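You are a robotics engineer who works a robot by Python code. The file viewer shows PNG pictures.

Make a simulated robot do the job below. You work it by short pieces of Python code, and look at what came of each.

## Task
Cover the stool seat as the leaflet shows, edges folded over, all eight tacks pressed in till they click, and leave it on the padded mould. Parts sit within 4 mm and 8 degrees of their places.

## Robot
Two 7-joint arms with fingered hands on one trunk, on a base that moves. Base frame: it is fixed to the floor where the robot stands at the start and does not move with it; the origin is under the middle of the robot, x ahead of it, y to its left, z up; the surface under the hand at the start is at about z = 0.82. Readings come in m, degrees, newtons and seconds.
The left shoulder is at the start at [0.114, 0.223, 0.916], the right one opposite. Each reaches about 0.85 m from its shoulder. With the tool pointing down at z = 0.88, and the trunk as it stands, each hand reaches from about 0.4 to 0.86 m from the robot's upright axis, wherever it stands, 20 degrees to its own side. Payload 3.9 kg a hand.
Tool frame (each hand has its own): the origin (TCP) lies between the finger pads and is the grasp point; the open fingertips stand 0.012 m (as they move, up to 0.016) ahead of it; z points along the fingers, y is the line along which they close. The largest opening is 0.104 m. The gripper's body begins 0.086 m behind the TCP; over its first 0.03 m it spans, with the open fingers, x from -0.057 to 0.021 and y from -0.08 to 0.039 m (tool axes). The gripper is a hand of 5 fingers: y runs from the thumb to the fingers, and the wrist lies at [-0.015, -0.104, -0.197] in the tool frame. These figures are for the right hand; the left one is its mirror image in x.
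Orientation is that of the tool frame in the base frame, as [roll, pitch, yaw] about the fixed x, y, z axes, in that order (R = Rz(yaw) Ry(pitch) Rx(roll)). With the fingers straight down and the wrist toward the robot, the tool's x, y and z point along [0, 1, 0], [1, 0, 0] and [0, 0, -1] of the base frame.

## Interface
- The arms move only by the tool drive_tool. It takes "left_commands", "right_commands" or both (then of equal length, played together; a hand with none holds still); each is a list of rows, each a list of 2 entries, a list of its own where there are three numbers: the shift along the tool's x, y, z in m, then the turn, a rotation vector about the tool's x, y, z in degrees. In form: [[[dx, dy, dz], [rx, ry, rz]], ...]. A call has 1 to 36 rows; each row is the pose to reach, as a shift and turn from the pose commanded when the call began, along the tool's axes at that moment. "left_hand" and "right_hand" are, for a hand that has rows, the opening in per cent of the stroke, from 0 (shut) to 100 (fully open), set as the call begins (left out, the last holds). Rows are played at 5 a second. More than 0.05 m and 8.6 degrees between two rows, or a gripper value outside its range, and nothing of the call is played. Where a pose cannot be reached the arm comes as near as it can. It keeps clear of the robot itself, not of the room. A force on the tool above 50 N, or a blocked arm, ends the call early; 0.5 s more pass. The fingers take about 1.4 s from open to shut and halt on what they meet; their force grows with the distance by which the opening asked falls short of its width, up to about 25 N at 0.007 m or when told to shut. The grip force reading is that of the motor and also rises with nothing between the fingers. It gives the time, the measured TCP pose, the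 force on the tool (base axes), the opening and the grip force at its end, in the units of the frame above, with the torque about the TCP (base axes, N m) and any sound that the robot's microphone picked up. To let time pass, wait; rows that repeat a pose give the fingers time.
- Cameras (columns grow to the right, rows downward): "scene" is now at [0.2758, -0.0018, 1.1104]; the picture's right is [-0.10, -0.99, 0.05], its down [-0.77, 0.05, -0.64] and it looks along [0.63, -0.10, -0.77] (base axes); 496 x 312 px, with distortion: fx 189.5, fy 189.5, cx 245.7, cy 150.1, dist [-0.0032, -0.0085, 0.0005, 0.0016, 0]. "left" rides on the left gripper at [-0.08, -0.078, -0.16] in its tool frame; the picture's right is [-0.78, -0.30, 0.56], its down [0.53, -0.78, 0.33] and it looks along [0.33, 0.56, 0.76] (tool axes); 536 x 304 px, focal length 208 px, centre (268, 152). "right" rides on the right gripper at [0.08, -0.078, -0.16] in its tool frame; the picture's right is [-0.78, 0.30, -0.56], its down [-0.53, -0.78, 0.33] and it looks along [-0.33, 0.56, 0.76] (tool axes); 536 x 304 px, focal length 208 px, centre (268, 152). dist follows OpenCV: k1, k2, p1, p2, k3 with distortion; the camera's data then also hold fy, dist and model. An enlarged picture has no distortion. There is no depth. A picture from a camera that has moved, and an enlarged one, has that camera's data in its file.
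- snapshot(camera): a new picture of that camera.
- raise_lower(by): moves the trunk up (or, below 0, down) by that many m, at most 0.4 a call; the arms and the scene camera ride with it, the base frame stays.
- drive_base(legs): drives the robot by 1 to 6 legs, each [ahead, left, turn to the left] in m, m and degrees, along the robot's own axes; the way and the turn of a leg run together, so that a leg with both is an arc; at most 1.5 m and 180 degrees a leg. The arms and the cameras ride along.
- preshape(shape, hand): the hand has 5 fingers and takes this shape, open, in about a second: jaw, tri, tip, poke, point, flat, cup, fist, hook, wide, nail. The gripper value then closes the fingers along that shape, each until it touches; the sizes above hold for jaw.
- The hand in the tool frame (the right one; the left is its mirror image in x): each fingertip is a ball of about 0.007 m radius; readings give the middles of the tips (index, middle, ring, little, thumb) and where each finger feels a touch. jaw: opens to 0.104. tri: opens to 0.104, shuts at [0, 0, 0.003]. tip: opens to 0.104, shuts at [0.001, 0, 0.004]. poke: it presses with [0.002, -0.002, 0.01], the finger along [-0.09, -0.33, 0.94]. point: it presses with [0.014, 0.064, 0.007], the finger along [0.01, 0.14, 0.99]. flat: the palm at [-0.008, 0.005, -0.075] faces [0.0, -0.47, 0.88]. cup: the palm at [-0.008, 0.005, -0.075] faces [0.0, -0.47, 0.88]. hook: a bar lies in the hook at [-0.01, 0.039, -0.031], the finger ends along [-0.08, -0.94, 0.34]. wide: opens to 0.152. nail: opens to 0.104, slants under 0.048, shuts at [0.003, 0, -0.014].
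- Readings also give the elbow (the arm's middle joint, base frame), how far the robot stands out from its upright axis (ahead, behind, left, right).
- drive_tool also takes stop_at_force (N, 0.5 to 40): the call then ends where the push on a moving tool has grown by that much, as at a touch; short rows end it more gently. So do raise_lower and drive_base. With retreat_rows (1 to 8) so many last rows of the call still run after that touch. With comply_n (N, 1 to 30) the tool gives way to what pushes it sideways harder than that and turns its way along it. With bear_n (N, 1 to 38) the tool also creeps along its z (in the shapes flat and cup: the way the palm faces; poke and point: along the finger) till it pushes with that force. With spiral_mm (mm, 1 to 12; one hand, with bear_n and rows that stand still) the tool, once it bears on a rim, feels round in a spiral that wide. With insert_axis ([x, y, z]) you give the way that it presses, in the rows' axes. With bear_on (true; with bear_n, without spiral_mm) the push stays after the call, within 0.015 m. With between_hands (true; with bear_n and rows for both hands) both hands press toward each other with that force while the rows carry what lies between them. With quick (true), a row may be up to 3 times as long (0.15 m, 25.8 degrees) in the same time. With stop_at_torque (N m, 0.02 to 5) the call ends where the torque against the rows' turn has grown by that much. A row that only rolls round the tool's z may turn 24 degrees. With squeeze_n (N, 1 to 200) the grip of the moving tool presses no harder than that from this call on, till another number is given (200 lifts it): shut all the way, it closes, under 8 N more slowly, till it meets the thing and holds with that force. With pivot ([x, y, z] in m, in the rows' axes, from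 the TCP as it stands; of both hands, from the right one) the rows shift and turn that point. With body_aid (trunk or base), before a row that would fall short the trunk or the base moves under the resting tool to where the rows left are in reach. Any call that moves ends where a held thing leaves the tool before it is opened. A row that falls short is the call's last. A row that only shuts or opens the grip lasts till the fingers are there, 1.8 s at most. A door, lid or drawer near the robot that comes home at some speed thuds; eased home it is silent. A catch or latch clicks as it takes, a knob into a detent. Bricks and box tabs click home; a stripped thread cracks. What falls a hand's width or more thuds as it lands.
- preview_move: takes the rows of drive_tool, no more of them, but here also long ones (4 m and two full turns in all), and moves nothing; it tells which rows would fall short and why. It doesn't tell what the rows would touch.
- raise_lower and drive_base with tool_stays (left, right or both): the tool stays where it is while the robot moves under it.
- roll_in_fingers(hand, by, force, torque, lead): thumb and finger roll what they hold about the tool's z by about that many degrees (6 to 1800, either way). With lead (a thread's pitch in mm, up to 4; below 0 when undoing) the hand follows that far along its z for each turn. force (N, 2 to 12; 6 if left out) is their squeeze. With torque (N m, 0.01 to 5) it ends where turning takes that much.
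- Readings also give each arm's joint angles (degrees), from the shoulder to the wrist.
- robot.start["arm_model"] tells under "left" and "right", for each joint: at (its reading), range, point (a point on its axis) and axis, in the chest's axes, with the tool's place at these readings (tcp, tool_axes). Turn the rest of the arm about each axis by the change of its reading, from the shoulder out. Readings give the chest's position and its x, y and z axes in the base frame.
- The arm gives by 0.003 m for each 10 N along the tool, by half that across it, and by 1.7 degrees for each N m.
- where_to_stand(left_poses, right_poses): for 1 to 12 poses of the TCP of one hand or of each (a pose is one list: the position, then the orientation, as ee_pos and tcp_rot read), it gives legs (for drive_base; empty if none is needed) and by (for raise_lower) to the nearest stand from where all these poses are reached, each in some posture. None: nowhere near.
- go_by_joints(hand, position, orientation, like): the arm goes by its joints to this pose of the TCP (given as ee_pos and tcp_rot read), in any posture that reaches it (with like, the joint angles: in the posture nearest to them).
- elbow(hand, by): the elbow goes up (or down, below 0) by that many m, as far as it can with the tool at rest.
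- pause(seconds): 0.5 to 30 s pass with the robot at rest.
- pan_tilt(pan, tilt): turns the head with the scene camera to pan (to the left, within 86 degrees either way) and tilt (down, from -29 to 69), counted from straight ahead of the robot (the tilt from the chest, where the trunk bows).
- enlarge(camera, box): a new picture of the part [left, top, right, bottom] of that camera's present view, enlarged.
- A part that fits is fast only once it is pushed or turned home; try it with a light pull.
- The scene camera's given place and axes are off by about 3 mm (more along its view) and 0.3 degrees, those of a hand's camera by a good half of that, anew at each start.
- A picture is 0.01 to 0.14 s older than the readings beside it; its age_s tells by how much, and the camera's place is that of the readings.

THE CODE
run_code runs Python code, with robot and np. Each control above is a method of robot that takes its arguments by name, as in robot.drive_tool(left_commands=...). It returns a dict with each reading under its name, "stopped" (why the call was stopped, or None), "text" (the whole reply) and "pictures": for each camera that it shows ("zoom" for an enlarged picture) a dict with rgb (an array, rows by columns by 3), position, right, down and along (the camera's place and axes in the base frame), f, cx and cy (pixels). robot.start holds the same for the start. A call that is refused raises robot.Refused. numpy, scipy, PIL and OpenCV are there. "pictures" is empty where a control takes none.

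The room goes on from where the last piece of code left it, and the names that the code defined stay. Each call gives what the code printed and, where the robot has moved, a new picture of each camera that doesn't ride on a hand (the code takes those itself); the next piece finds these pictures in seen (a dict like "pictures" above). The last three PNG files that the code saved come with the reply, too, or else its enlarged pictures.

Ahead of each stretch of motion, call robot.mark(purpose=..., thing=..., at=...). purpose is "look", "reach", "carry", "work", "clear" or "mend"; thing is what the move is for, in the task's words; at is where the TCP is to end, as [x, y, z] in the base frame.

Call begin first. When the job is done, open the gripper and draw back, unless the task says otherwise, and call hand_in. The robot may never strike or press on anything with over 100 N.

Request:
begin()

```text
The code runs in /workdir/runs/start0.
clock: 0.0
left_ee_pos: [0.3815, 0.3297, 1.05]
left_tcp_rot: [179.9, 0.1, 90.0]
left_force: [0.2, -0.2, 0.1]
left_torque: [0.0, 0.01, 0.02]
left_width: 0.1039
left_grip_force: 0.1
left_shape: jaw
left_fingertips: [[-0.0052, 0.0581, 0.0026], [0.011, 0.0588, 0.0035], [0.0276, 0.0602, 0.0005], [0.0427, 0.057, -0.0185], [-0.0004, -0.0584, 0.0016]]
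left_joint angles: [162.1, 69.1, -72.1, 111.9, 106.7, -116.1, 47.2]
left_elbow: [0.1944, 0.523, 1.0227]
right_ee_pos: [0.5477, -0.0381, 1.1143]
right_tcp_rot: [-179.9, 0.1, 90.0]
right_force: [0.5, -0.5, -0.9]
right_torque: [-0.01, 0.03, 0.01]
right_width: 0.1035
right_grip_force: 0.0
right_shape: jaw
right_fingertips: [[0.006, 0.0585, 0.0034], [-0.0107, 0.0591, 0.0041], [-0.028, 0.0591, -0.0006], [-0.0427, 0.0575, -0.0185], [0.0004, -0.0595, 0.0015]]
right_joint angles: [146.8, 12.6, -62.1, 71.3, -101.5, 114.9, -124.2]
right_elbow: [0.3728, -0.2777, 1.1132]
trunk travel left (down, up): [-0.065, 0.327]
robot x, y, heading: [-0.0022, -0.0026, -0.1]
stands out: [0.624, 0.451, 0.602, 0.348]
chest position: [0.0842, 0.0065, 0.9298]
chest axes: [[0.9273, -0.0027, -0.3742], [0.0, 1.0, -0.0072], [0.3742, 0.0067, 0.9273]]
head pan, tilt: [-6.2, 28.7]
at 0 s; pictures: scene
```

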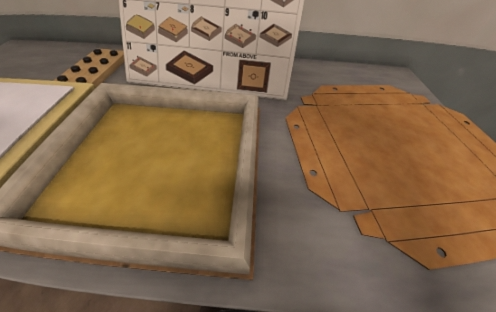

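```python
print(robot.start.keys())
for k,v in robot.start.items():
    if k not in ('pictures','text'): print(k, v)
p=robot.start['pictures']['scene']
print({k:v for k,v in p.items() if k!='rgb'})
r=robot.enlarge(camera='scene', box=[110,0,310,110])
print(r['text'])
```

```text
dict_keys(['stopped', 'text', 'clock', 'left_ee_pos', 'left_tcp_rot', 'left_force', 'left_torque', 'left_width', 'left_grip_force', 'left_shape', 'left_fingertips', 'left_joint angles', 'left_elbow', 'right_ee_pos', 'right_tcp_rot', 'right_force', 'right_torque', 'right_width', 'right_grip_force', 'right_shape', 'right_fingertips', 'right_joint angles', 'right_elbow', 'trunk travel left (down, up)', 'robot x, y, heading', 'stands out', 'chest position', 'chest axes', 'head pan, tilt', 'pictures', 'arm_model'])
stopped None
clock 0.0
left_ee_pos [0.3815, 0.3297, 1.05]
left_tcp_rot [179.9, 0.1, 90.0]
left_force [0.2, -0.2, 0.1]
left_torque [0.0, 0.01, 0.02]
left_width 0.1039
left_grip_force 0.1
left_shape jaw
left_fingertips [[-0.0052, 0.0581, 0.0026], [0.011, 0.0588, 0.0035], [0.0276, 0.0602, 0.0005], [0.0427, 0.057, -0.0185], [-0.0004, -0.0584, 0.0016]]
left_joint angles [162.1, 69.1, -72.1, 111.9, 106.7, -116.1, 47.2]
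left_elbow [0.1944, 0.523, 1.0227]
right_ee_pos [0.5477, -0.0381, 1.1143]
right_tcp_rot [-179.9, 0.1, 90.0]
right_force [0.5, -0.5, -0.9]
right_torque [-0.01, 0.03, 0.01]
right_width 0.1035
right_grip_force 0.0
right_shape jaw
right_fingertips [[0.006, 0.0585, 0.0034], [-0.0107, 0.0591, 0.0041], [-0.028, 0.0591, -0.0006], [-0.0427, 0.0575, -0.0185], [0.0004, -0.0595, 0.0015]]
right_joint angles [146.8, 12.6, -62.1, 71.3, -101.5, 114.9, -124.2]
right_elbow [0.3728, -0.2777, 1.1132]
trunk travel left (down, up) [-0.065, 0.327]
robot x, y, heading [-0.0022, -0.0026, -0.1]
stands out [0.624, 0.451, 0.602, 0.348]
chest position [0.0842, 0.0065, 0.9298]
chest axes [[0.9273, -0.0027, -0.3742], [0.0, 1.0, -0.0072], [0.3742, 0.0067, 0.9273]]
head pan, tilt [-6.2, 28.7]
arm_model {'left': {'at': [162.07, 69.1, -72.06, 111.93, 106.68, -116.06, 47.15], 'range': [[-66.0, 170.0], [-23.0, 147.0], [-147.0, 147.0], [2.0, 144.0], [-164.0, 164.0], [-115.0, 115.0], [-172.0, 172.0]], 'point': [[0.0323, 0.1469, -0.0011], [0.0321, 0.2164, -0.0006], [0.0423, 0.308, 0.0335], [0.0658, 0.5149, 0.1317], [0.0614, 0.4649, 0.2168], [0.0483, 0.3273, 0.3691], [0.0957, 0.328, 0.3411]], 'axis': [[0.0027, -1.0, -0.0067], [-0.954, -0.0046, 0.2999], [-0.1045, -0.9322, -0.3466], [0.9942, -0.1071, -0.0117], [0.0634, 0.6689, -0.7406], [-0.3688, -0.6739, -0.6402], [-0.8609, -0.0121, 0.5087]], 'slides': [False, False, False, False, False, False, False], 'tcp': [0.2202, 0.3153, 0.2264], 'tool_axes': [[-0.0061, 0.9999, 0.0133], [0.9244, 0.0006, 0.3814], [0.3813, 0.0147, -0.9243]]}, 'right': {'at': [146.77, 12.61, -62.09, 71.28, -101.48, 114.91, -124.19], 'range': [[-66.0, 170.0], [-23.0, 147.0], [-147.0, 147.0], [2.0, 144.0], [-164.0, 164.0], [-115.0, 115.0], [-172.0, 172.0]], 'point': [[0.0331, -0.1602, -0.0031],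 [0.0333, -0.2297, -0.0036], [0.0852, -0.2515, 0.0769], [0.2006, -0.2854, 0.2732], [0.2022, -0.2233, 0.3501], [0.1803, -0.0707, 0.4862], [0.2276, -0.0702, 0.4582]], 'axis': [[0.0027, -1.0, -0.0067], [0.841, 0.0059, -0.541], [0.5285, -0.2224, 0.8192], [-0.7973, -0.4615, 0.3891], [-0.1064, 0.742, 0.6619], [-0.4236, 0.5684, -0.7053], [0.8607, 0.0099, -0.509]], 'slides': [False, False, False, False, False, False, False], 'tcp': [0.3519, -0.0532, 0.3438], 'tool_axes': [[-0.0045, 0.9999, 0.0119], [0.9246, -0.0004, 0.3811], [0.381, 0.0127, -0.9245]]}}
{'position': array([ 0.2758, -0.0018,  1.1104]), 'right': array([-0.1   , -0.9938,  0.0475]), 'down': array([-0.7706,  0.0472, -0.6356]), 'along': array([ 0.6294, -0.1002, -0.7706]), 'f': 189.5, 'cx': 245.7, 'cy': 150.1, 'fy': 189.5, 'dist': array([-0.0032, -0.0085,  0.0005,  0.0016,  0.    ]), 'model': 'radial', 'age_s': 0.048}
2.44 times; it has an f, cx and cy of its own
at 0 s; pictures: 002_zoom.png
```

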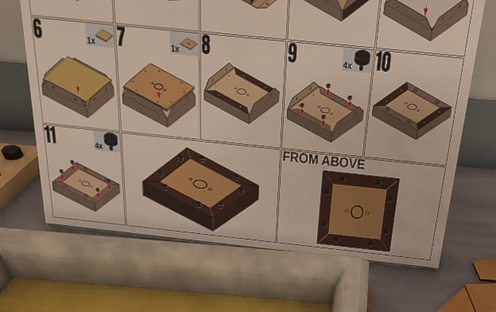

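```python
robot.mark(purpose="look", thing="leaflet", at=[0.5477,-0.0381,1.1143])
r=robot.pan_tilt(pan=3, tilt=0)
print(r['text'])
r=robot.snapshot(camera='scene')
print({k:v for k,v in r['pictures']['scene'].items() if k!='rgb'})
```

```text
clock: 1.3
left_ee_pos: [0.3818, 0.33, 1.0495]
left_tcp_rot: [-180.0, 0.1, 90.0]
left_force: [-0.9, 0.8, 0.1]
left_torque: [0.0, -0.02, 0.02]
left_width: 0.1039
left_grip_force: 0.0
left_shape: jaw
left_fingertips: [[-0.0052, 0.0581, 0.0026], [0.011, 0.0588, 0.0035], [0.0276, 0.0602, 0.0005], [0.0427, 0.057, -0.0185], [-0.0004, -0.0584, 0.0016]]
left_joint angles: [162.0, 69.2, -72.0, 111.9, 106.7, -116.0, 47.1]
left_elbow: [0.1944, 0.523, 1.0227]
right_ee_pos: [0.5476, -0.0382, 1.1142]
right_tcp_rot: [-179.9, 0.2, 90.0]
right_force: [0.5, 0.4, 0.2]
right_torque: [0.0, -0.02, -0.02]
right_width: 0.1035
right_grip_force: 0.2
right_shape: jaw
right_fingertips: [[0.006, 0.0585, 0.0034], [-0.0107, 0.0591, 0.0041], [-0.028, 0.0591, -0.0006], [-0.0427, 0.0575, -0.0185], [0.0004, -0.0595, 0.0015]]
right_joint angles: [146.8, 12.6, -62.1, 71.3, -101.5, 115.0, -124.2]
right_elbow: [0.3728, -0.2777, 1.1132]
trunk travel left (down, up): [-0.065, 0.327]
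robot x, y, heading: [-0.0022, -0.0026, -0.1]
stands out: [0.624, 0.451, 0.602, 0.348]
chest position: [0.0842, 0.0065, 0.9298]
chest axes: [[0.9273, -0.0027, -0.3742], [0.0, 1.0, -0.0072], [0.3742, 0.0067, 0.9273]]
head pan, tilt: [3.1, 0.0]
{'position': array([0.2926, 0.0131, 1.1534]), 'right': array([ 0.0494, -0.9987, -0.0127]), 'down': array([-0.3741, -0.0067, -0.9274]), 'along': array([ 0.9261,  0.0506, -0.374 ]), 'f': 189.5, 'cx': 245.7, 'cy': 150.1, 'fy': 189.5, 'dist': array([-0.0032, -0.0085,  0.0005,  0.0016,  0.    ]), 'model': 'radial', 'age_s': 0.038}
at 1 s; pictures: scene
```

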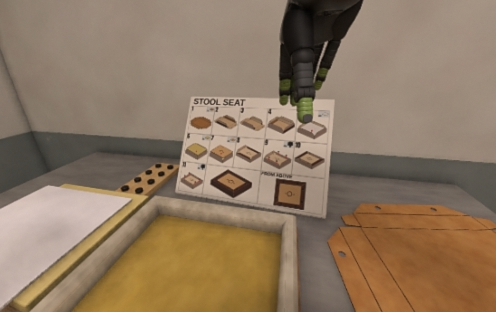

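```python
from PIL import Image
def zoom(box, name=None, cam='scene', up=2):
    r=robot.enlarge(camera=cam, box=box)
    p=r['pictures']['zoom']
    if name:
        im=Image.fromarray(p['rgb']); im=im.resize((im.width*up,im.height*up),Image.LANCZOS); im.save(name)
    return p
a=zoom([183,95,266,147],'a.png');b=zoom([250,98,333,150],'b.png');c=zoom([178,130,261,182],'c.png')
```

```text
at 1 s; pictures: a.png, b.png, c.png
```

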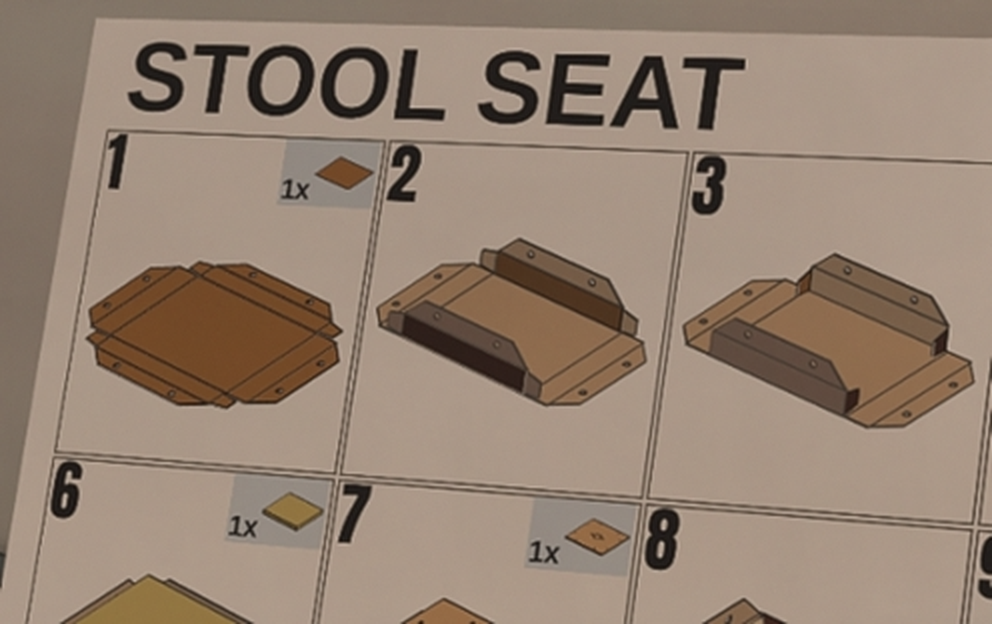

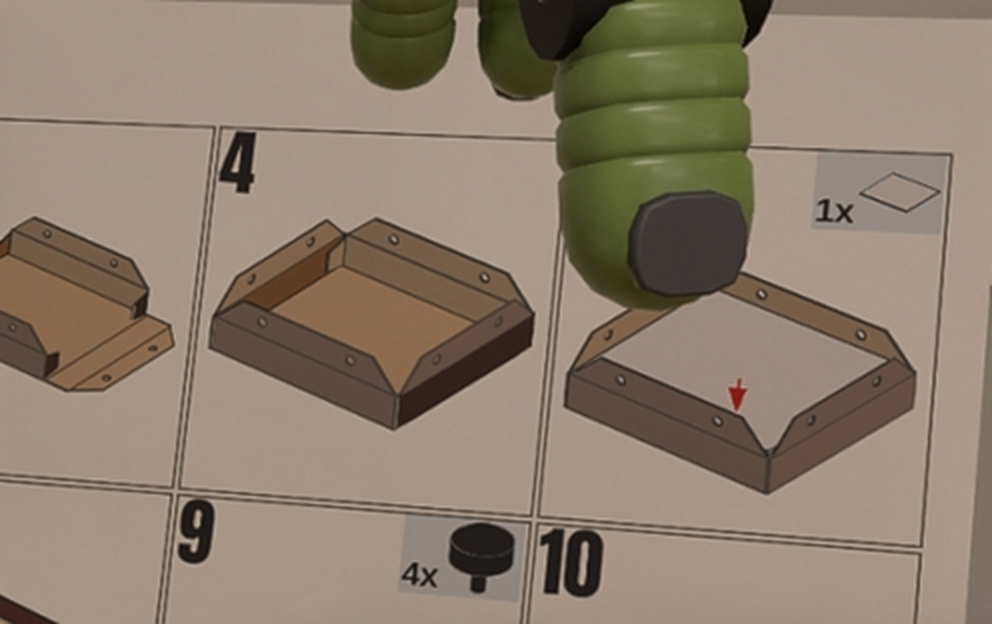

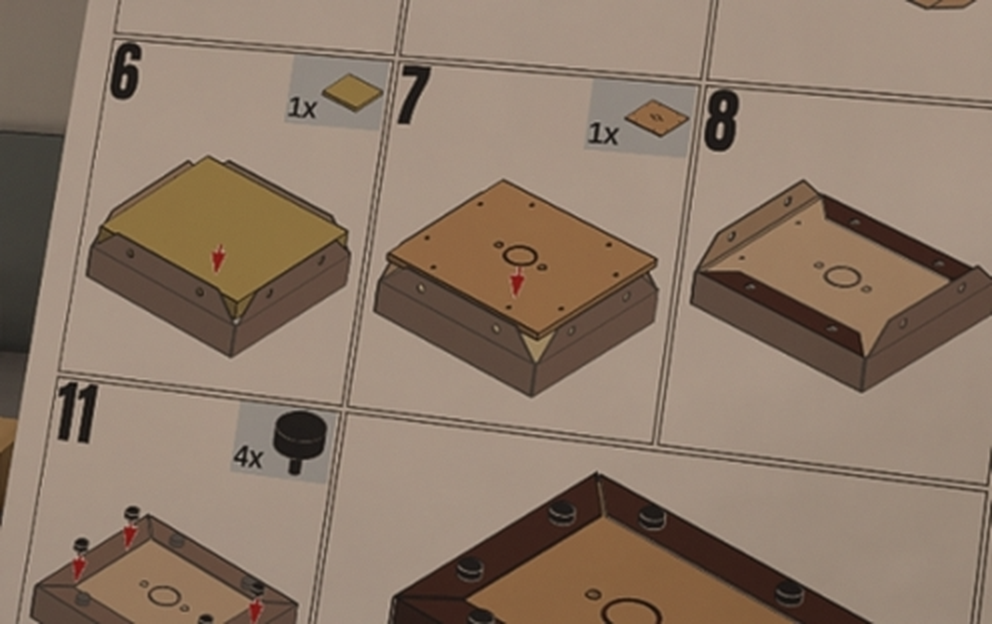

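```python
a=zoom([250,130,333,182],'a.png');b=zoom([175,158,258,210],'b.png');c=zoom([250,168,333,220],'c.png')
```

```text
at 1 s; pictures: a.png, b.png, c.png
```

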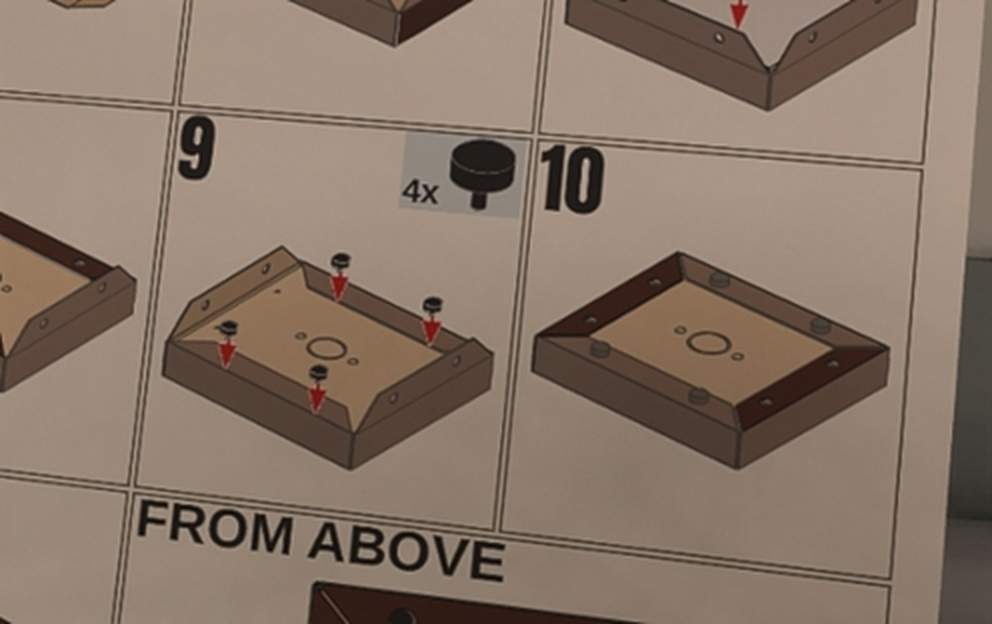

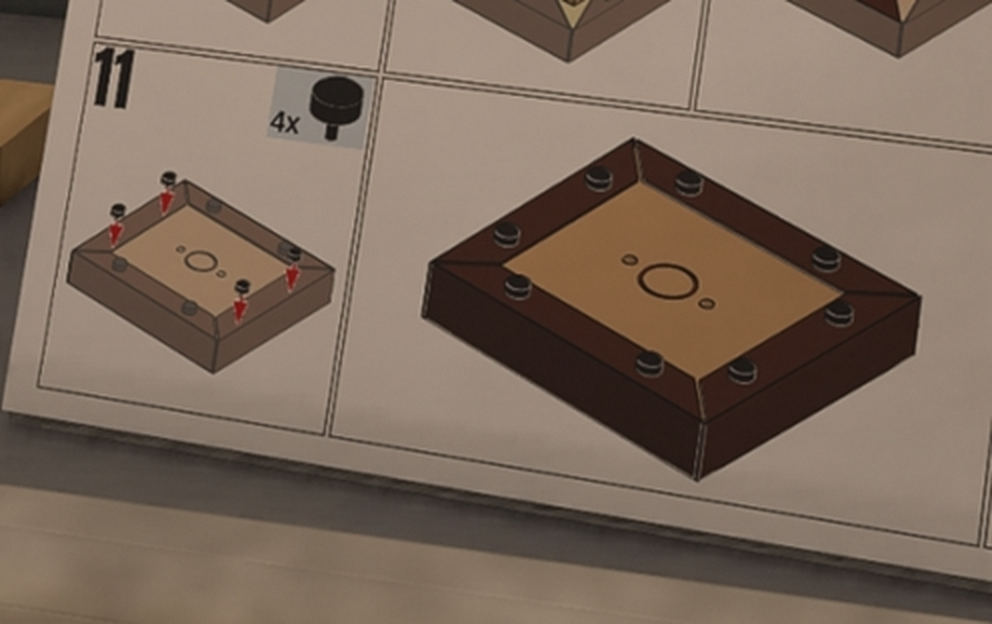

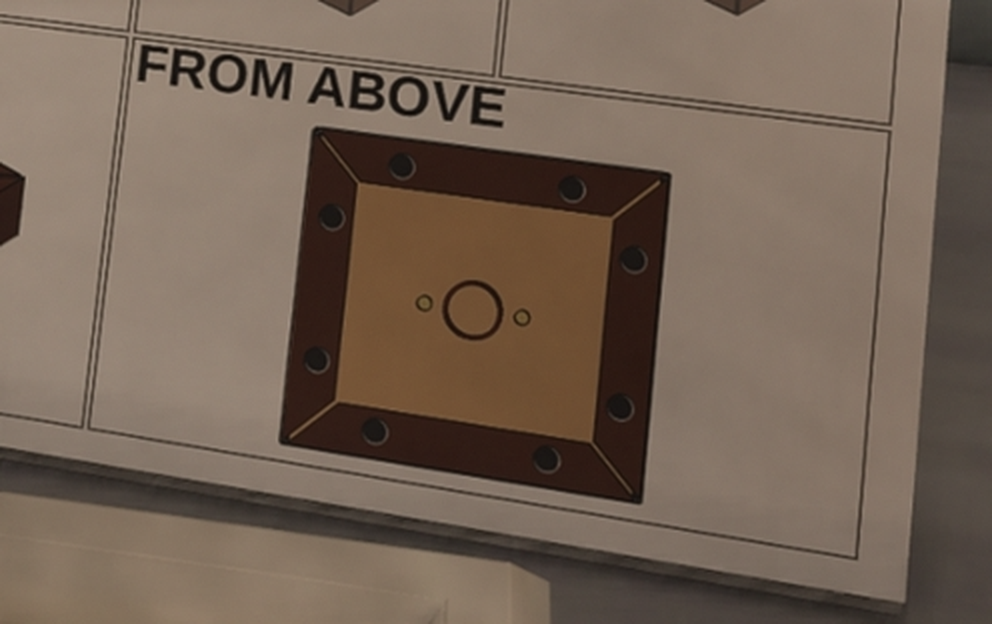

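```python
import pickle
views={}
def snap(name,cam='scene',save=None,up=2):
    p=robot.snapshot(camera=cam)['pictures'][cam]
    views[name]=p
    if save:
        im=Image.fromarray(p['rgb']); im=im.resize((im.width*up,im.height*up),Image.LANCZOS); im.save(save)
    return p
views['start']=robot.start['pictures']['scene']
snap('front0')
robot.mark(purpose="look", thing="wadding, foam, board and tacks", at=[0.5477,-0.0381,1.1143])
r=robot.pan_tilt(pan=50, tilt=22)
snap('left0',save='a.png')
snap('lh0','left',save='b.png')
snap('rh0','right',save='c.png')
```

```text
at 3 s; pictures: scene, a.png, b.png, c.png
```

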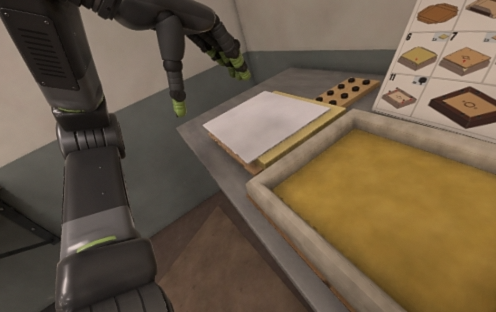

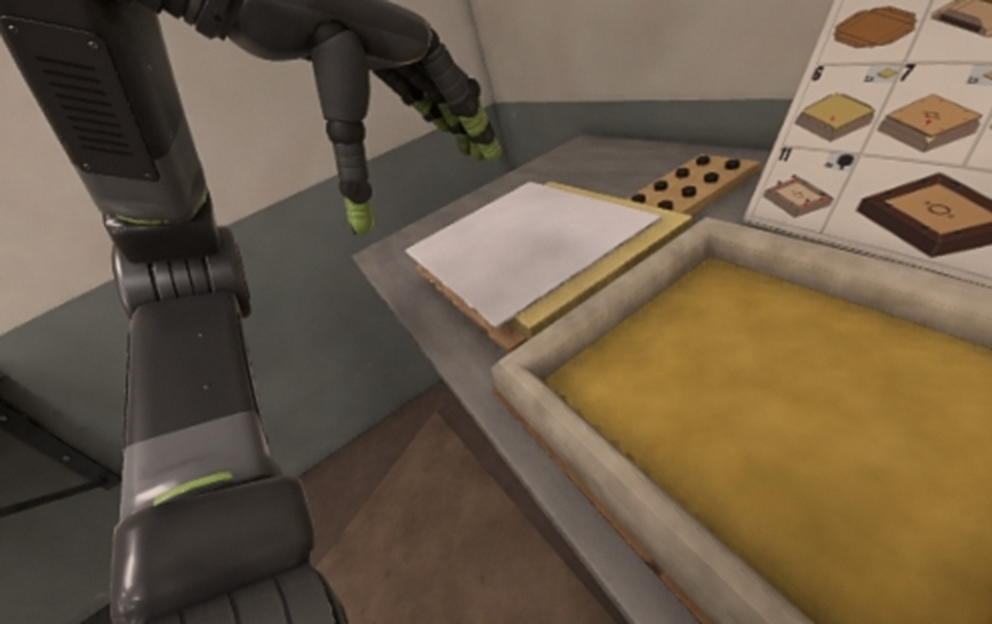

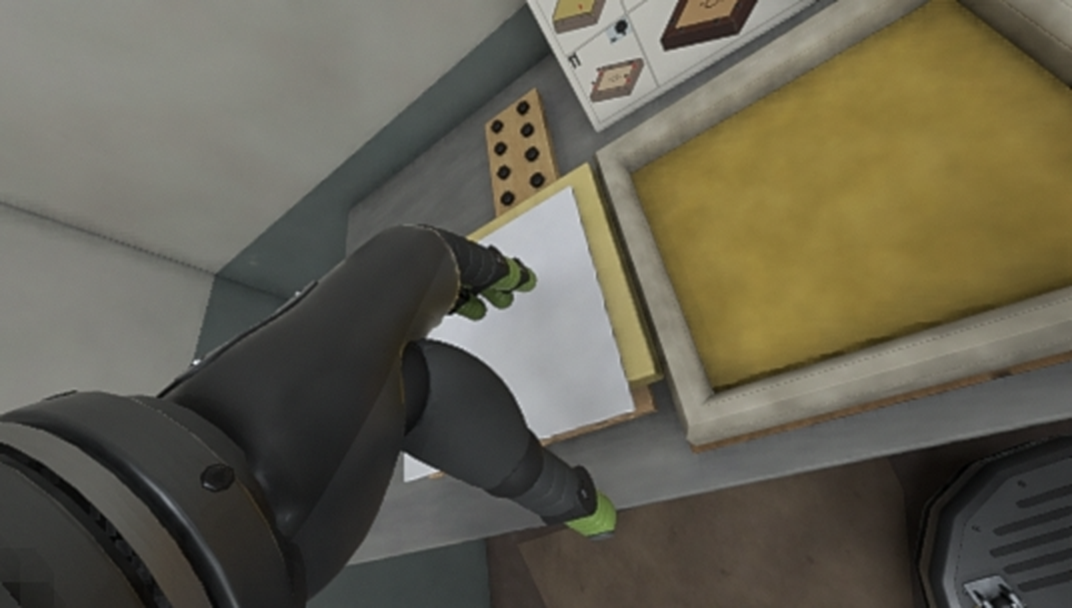

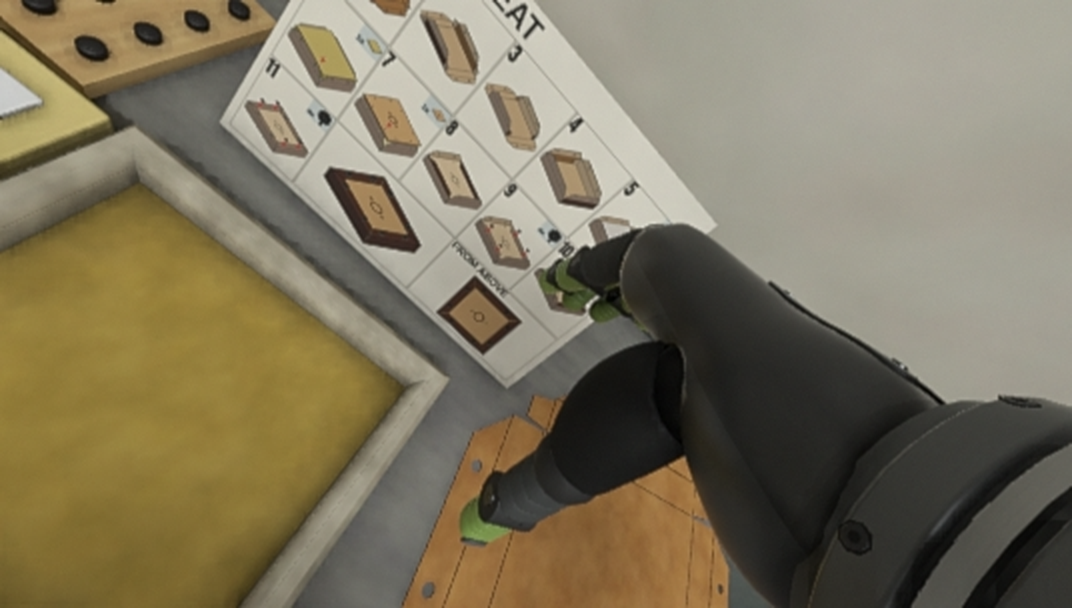

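```python
views['zl1']=zoom([195,80,355,181],'a.png'); views['zl2']=zoom([195,112,285,169+5],'b.png'); views['zl3']=zoom([305,65,388,117],'c.png')
for k in ['left0','lh0','rh0','zl1','zl2','zl3']:
    print(k,{kk:v for kk,v in views[k].items() if kk!='rgb'}, views[k]['rgb'].shape)
```

```text
left0 {'position': array([0.2513, 0.0792, 1.1311]), 'right': array([ 0.7095, -0.646 , -0.2816]), 'down': array([-0.5713, -0.2933, -0.7665]), 'along': array([ 0.4126,  0.7048, -0.5771]), 'f': 189.5, 'cx': 245.7, 'cy': 150.1, 'fy': 189.5, 'dist': array([-0.0032, -0.0085,  0.0005,  0.0016,  0.    ]), 'model': 'radial', 'age_s': 0.048} (312, 496, 3)
lh0 {'position': array([0.3037, 0.2501, 1.2095]), 'right': array([-0.2956, -0.7759, -0.5572]), 'down': array([-0.7771,  0.5346, -0.3321]), 'along': array([ 0.5556,  0.3349, -0.761 ]), 'f': 207.6, 'cx': 268.0, 'cy': 152.0, 'age_s': 0.026} (304, 536, 3)
rh0 {'position': array([0.4704, 0.0454, 1.2725]), 'right': array([ 0.298 , -0.774 ,  0.5587]), 'down': array([-0.7781, -0.536 , -0.3275]), 'along': array([ 0.553 , -0.3372, -0.762 ]), 'f': 207.6, 'cx': 268.0, 'cy': 152.0, 'age_s': 0.033} (304, 536, 3)
zl1 {'position': array([0.2513, 0.0792, 1.1311]), 'right': array([ 0.7095, -0.646 , -0.2816]), 'down': array([-0.5713, -0.2933, -0.7665]), 'along': array([ 0.4126,  0.7048, -0.5771]), 'f': 583.8, 'cx': 157.7, 'cy': 216.3, 'age_s': 0.048} (312, 496, 3)
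zl2 {'position': array([0.2513, 0.0792, 1.1311]), 'right': array([ 0.7095, -0.646 , -0.2816]), 'down': array([-0.5713, -0.2933, -0.7665]), 'along': array([ 0.4126,  0.7048, -0.5771]), 'f': 951.2, 'cx': 277.0, 'cy': 191.4, 'age_s': 0.048} (312, 496, 3)
zl3 {'position': array([0.2513, 0.0792, 1.1311]), 'right': array([ 0.7095, -0.646 , -0.2816]), 'down': array([-0.5713, -0.2933, -0.7665]), 'along': array([ 0.4126,  0.7048, -0.5771]), 'f': 1123.4, 'cx': -351.1, 'cy': 507.6, 'age_s': 0.048} (312, 496, 3)
at 3 s; pictures: a.png, b.png, c.png
```

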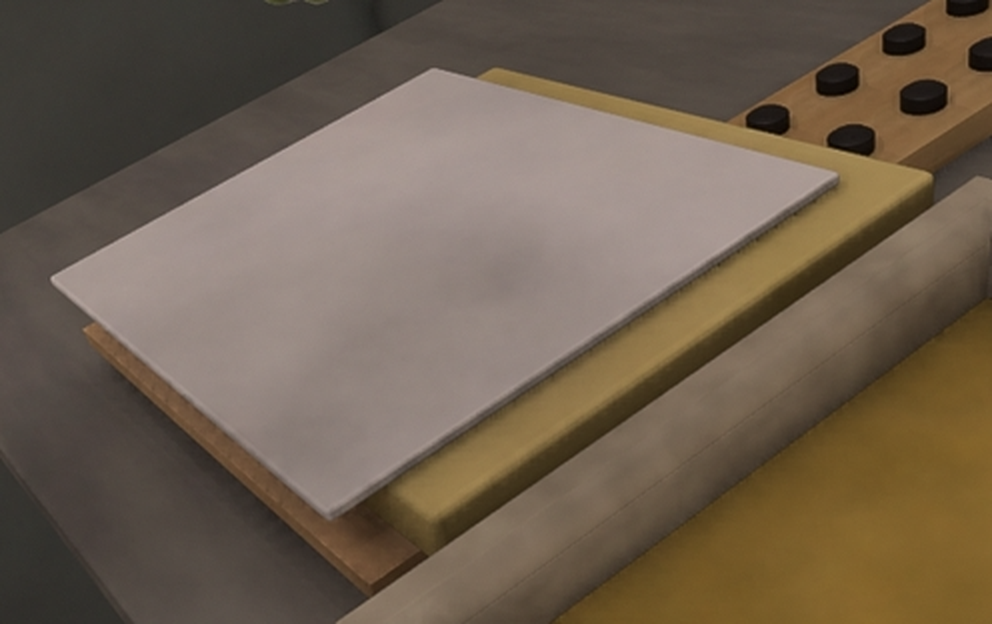

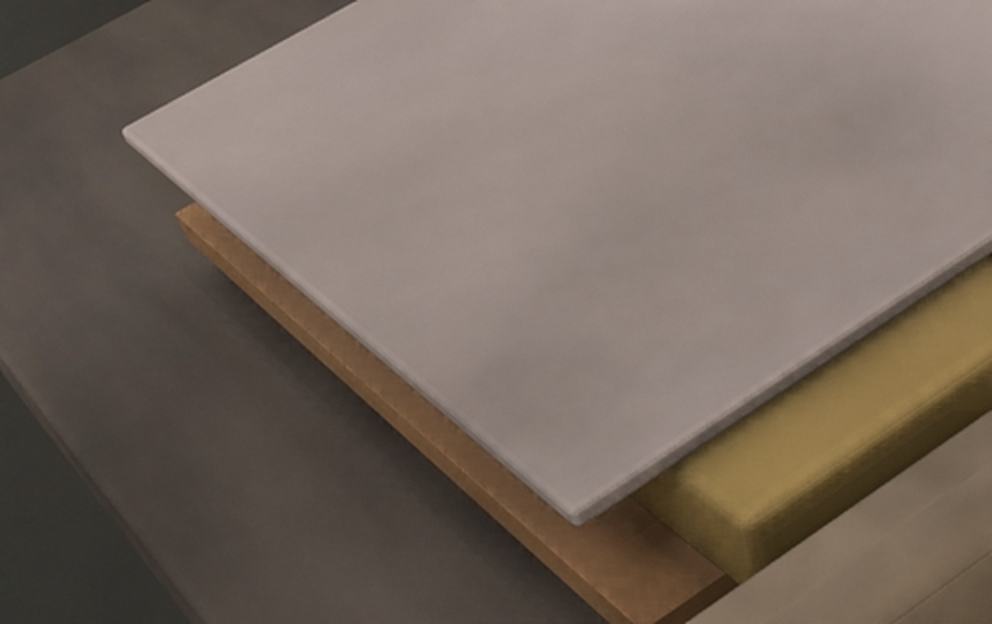

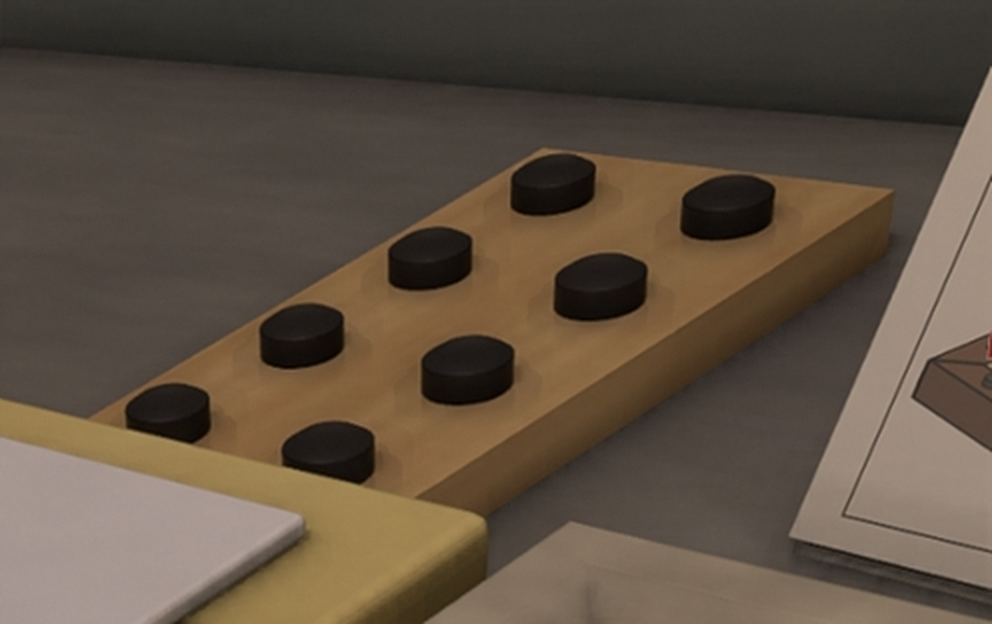

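```python
robot.mark(purpose="look", thing="cover", at=[0.5477,-0.0381,1.1143])
r=robot.pan_tilt(pan=-45, tilt=25)
snap('right0',save='a.png')
print({kk:v for kk,v in views['right0'].items() if kk!='rgb'})
```

```text
{'position': array([ 0.2545, -0.0571,  1.1258]), 'right': array([-0.6562, -0.7046,  0.2699]), 'down': array([-0.6153,  0.2927, -0.7319]), 'along': array([ 0.4368, -0.6464, -0.6257]), 'f': 189.5, 'cx': 245.7, 'cy': 150.1, 'fy': 189.5, 'dist': array([-0.0032, -0.0085,  0.0005,  0.0016,  0.    ]), 'model': 'radial', 'age_s': 0.048}
at 5 s; pictures: scene, a.png
```

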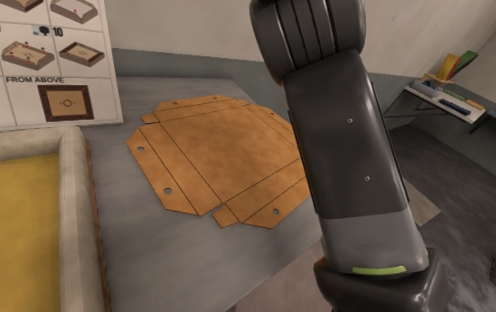

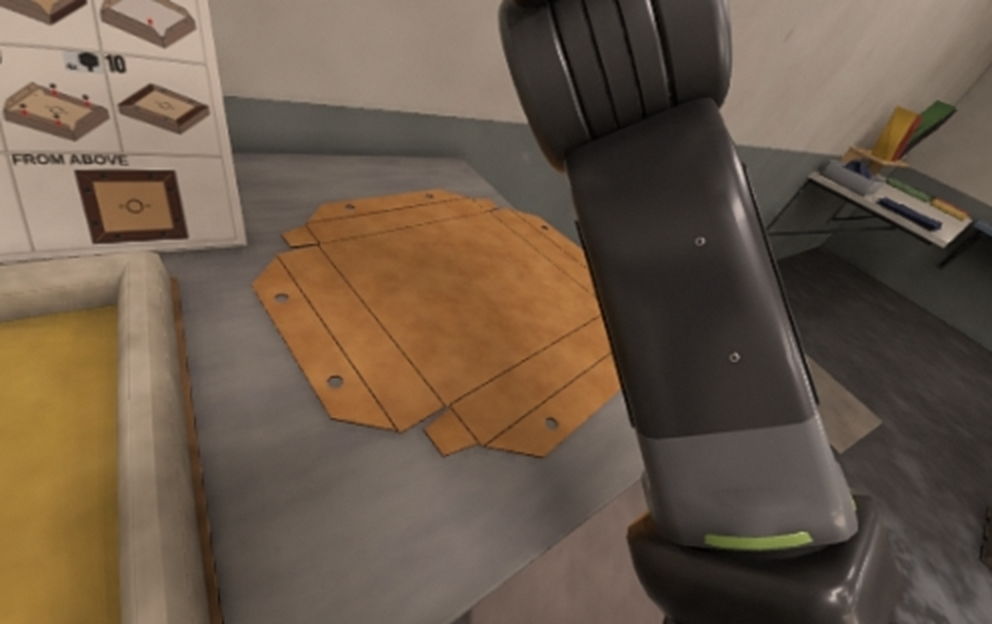

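```python
import cv2
from scipy.spatial.transform import Rotation as Rot
np.set_printoptions(precision=4,suppress=True,linewidth=160)
def ray(p,u,v):
    if 'dist' in p:
        K=np.array([[p['f'],0,p['cx']],[0,p.get('fy',p['f']),p['cy']],[0,0,1]])
        x,y=cv2.undistortPoints(np.array([[[u,v]]],float),K,np.array(p['dist'],float))[0,0]
    else:
        x,y=(u-p['cx'])/p['f'],(v-p['cy'])/p['f']
    d=np.array(p['along'])+x*np.array(p['right'])+y*np.array(p['down'])
    return np.array(p['position']),d/np.linalg.norm(d)
def onz(p,u,v,z):
    o,d=ray(p,u,v); return o+d*(z-o[2])/d[2]
def proj(p,X):
    X=np.atleast_2d(np.array(X,float))-np.array(p['position'])
    c=np.stack([X@p['right'],X@p['down'],X@p['along']],1)
    x=c[:,0]/c[:,2];y=c[:,1]/c[:,2]
    if 'dist' in p:
        k1,k2,p1,p2,k3=p['dist'];r2=x*x+y*y;f=1+k1*r2+k2*r2**2+k3*r2**3
        x,y=x*f+2*p1*x*y+p2*(r2+2*x*x), y*f+p1*(r2+2*y*y)+2*p2*x*y
    return np.stack([p['cx']+p['f']*x,p['cy']+p['f']*y],1)
def tri(obs):
    A=np.zeros((3,3));b=np.zeros(3);rs=[]
    for p,u,v in obs:
        o,d=ray(p,u,v);M=np.eye(3)-np.outer(d,d);A+=M;b+=M@o;rs.append((o,M))
    X=np.linalg.solve(A,b)
    return X,[round(float(np.linalg.norm(M@(X-o))),4) for o,M in rs]
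def h(u,v,up=2): return ((u+0.5)/up-0.5,(v+0.5)/up-0.5)
views['zr1']=zoom([115,85,315,240],'a.png'); views['zr2']=zoom([155,175,290,240],'b.png'); views['zr3']=zoom([0,110,150,220],'c.png')
```

```text
at 5 s; pictures: a.png, b.png, c.png
```

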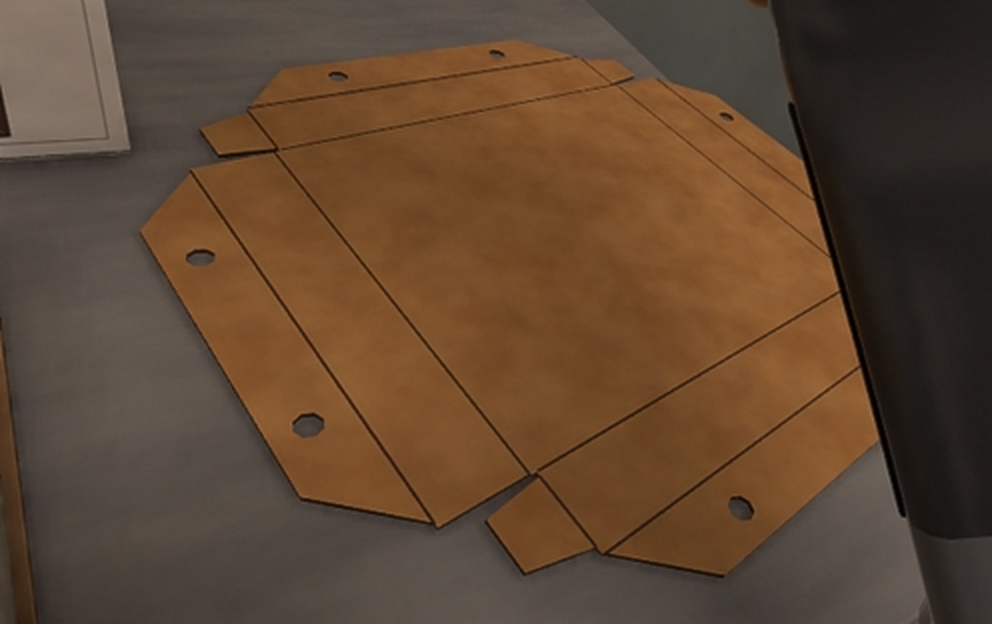

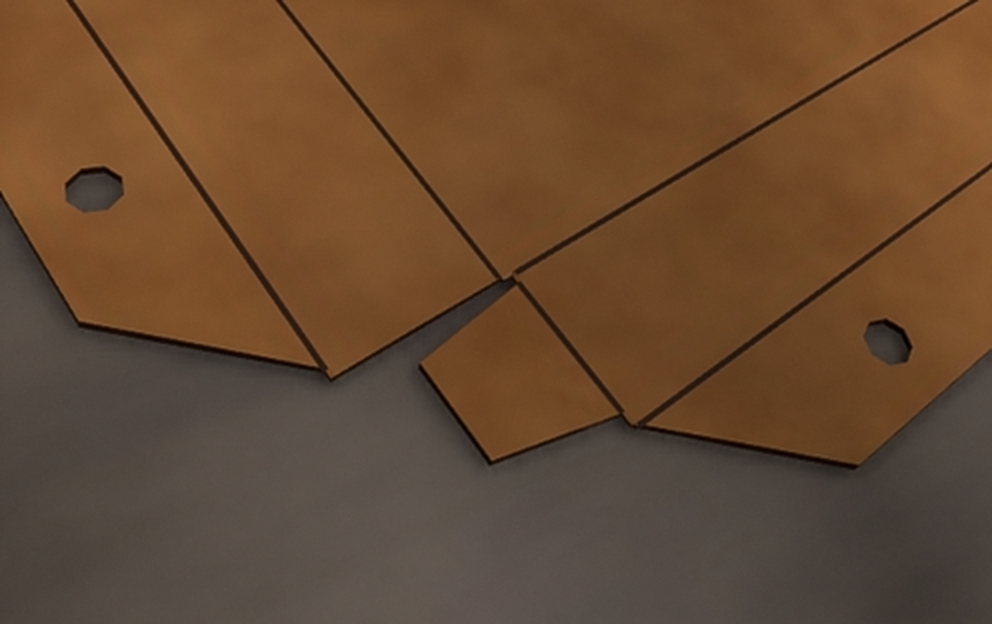

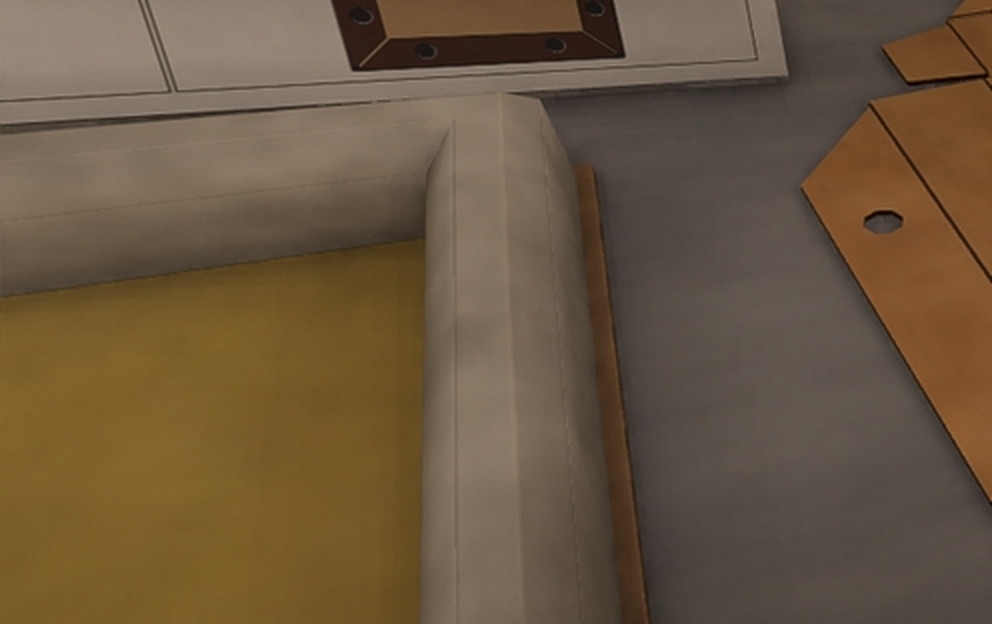

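```python
V=views
def T(*obs): 
    return tri([(V[n],*h(u,v,up)) for n,u,v,up in obs])
print('hole far',T(('rh0',476,466,2),('zr1',200,257,2),('start',296.5,126,1)))
print('hole near',T(('rh0',428,590,2),('zr1',308,424,2),('start',313.5,173,1)))
print('mould floor FL',T(('rh0',139,183,2),('lh0',633,171,2),('left0',712,257,2)))
print('mould floor FR',T(('rh0',406,388,2),('zr3',424,238,2),('start',243.5,113,1)))
print('mould floor NL',T(('lh0',716,392,2),('left0',543,379,2)))
print('wadding FR',T(('lh0',571,186,2),('zl1',838,176,2),('rh0',41,100,2)))
print('wadding NR',T(('lh0',634,410,2),('zl1',330,512,2)))
print('wadding NL',T(('lh0',404,481,2),('zl1',52,278,2)))
print('foam FR',T(('lh0',587,164,2),('zl1',932,174,2),('rh0',108,118,2)))
print('foam NR',T(('lh0',657,374,2),('zl1',436,520,2)))
print('board NR',T(('lh0',653,409,2),('zl1',372,585,2)))
print('tack FR',T(('lh0',522,106,2),('zl3',729,190,2),('rh0',238,6,2)))
print('tack NR',T(('lh0',537,179,2),('zl3',329,436,2),('rh0',91,45,2)))
def ortho(p,z,xr,yr,res=0.001):
    xs=np.arange(xr[1],xr[0],-res);ys=np.arange(yr[1],yr[0],-res)
    X,Y=np.meshgrid(xs,ys,indexing='ij')
    P=np.stack([X.ravel(),Y.ravel(),np.full(X.size,z)],1)
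    uv=proj(p,P).astype(np.float32)
    bad=((P-p['position'])@p['along'])<0.02
    uv[bad]=-10
    return cv2.remap(p['rgb'],uv[:,0].reshape(X.shape),uv[:,1].reshape(X.shape),cv2.INTER_CUBIC)
def grid(im,xr,yr,res=0.001,step=0.05):
    im=im.copy()
    for x in np.arange(np.ceil(xr[0]/step)*step,xr[1],step):
        r=int(round((xr[1]-x)/res));
        if 0<=r<im.shape[0]: im[r,::4]=(0,255,255)
        cv2.putText(im,'%.2f'%x,(2,r-2),0,0.4,(0,255,255),1)
    for y in np.arange(np.ceil(yr[0]/step)*step,yr[1],step):
        c=int(round((yr[1]-y)/res));
        if 0<=c<im.shape[1]: im[::4,c]=(0,255,255)
        cv2.putText(im,'%.2f'%y,(c+2,12),0,0.4,(0,255,255),1)
    return im
xr=(0.25,0.9);yr=(-0.65,0.7)
for n,f in [('start','a.png'),('right0','b.png'),('left0','c.png')]:
    Image.fromarray(grid(ortho(V[n],0.82,xr,yr),xr,yr)).save(f)
```

```text
hole far (array([ 0.565 , -0.1545,  0.8295]), [0.0022, 0.0009, 0.0017])
hole near (array([ 0.4467, -0.154 ,  0.8272]), [0.0014, 0.0005, 0.0011])
mould floor FL (array([0.647 , 0.2426, 0.8433]), [0.0028, 0.0009, 0.0026])
mould floor FR (array([ 0.5995, -0.0401,  0.8416]), [0.0014, 0.0036, 0.0023])
mould floor NL (array([0.3957, 0.288 , 0.8419]), [0.0015, 0.0015])
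wadding FR (array([0.6483, 0.304 , 0.8837]), [0.0003, 0.0018, 0.0019])
wadding NR (array([0.4016, 0.3468, 0.8814]), [0.0008, 0.0008])
wadding NL (array([0.448 , 0.6143, 0.8836]), [0.0006, 0.0006])
foam FR (array([0.6679, 0.2771, 0.8771]), [0.0011, 0.002, 0.0012])
foam NR (array([0.4212, 0.3178, 0.8747]), [0.0013, 0.0013])
board NR (array([0.4045, 0.3413, 0.8465]), [0.0003, 0.0003])
tack FR (array([0.8725, 0.314 , 0.8566]), [0.0009, 0.0026, 0.002])
tack NR (array([0.7291, 0.3423, 0.8557]), [0.0017, 0.0017, 0.0013])
at 5 s; pictures: a.png, b.png, c.png
```

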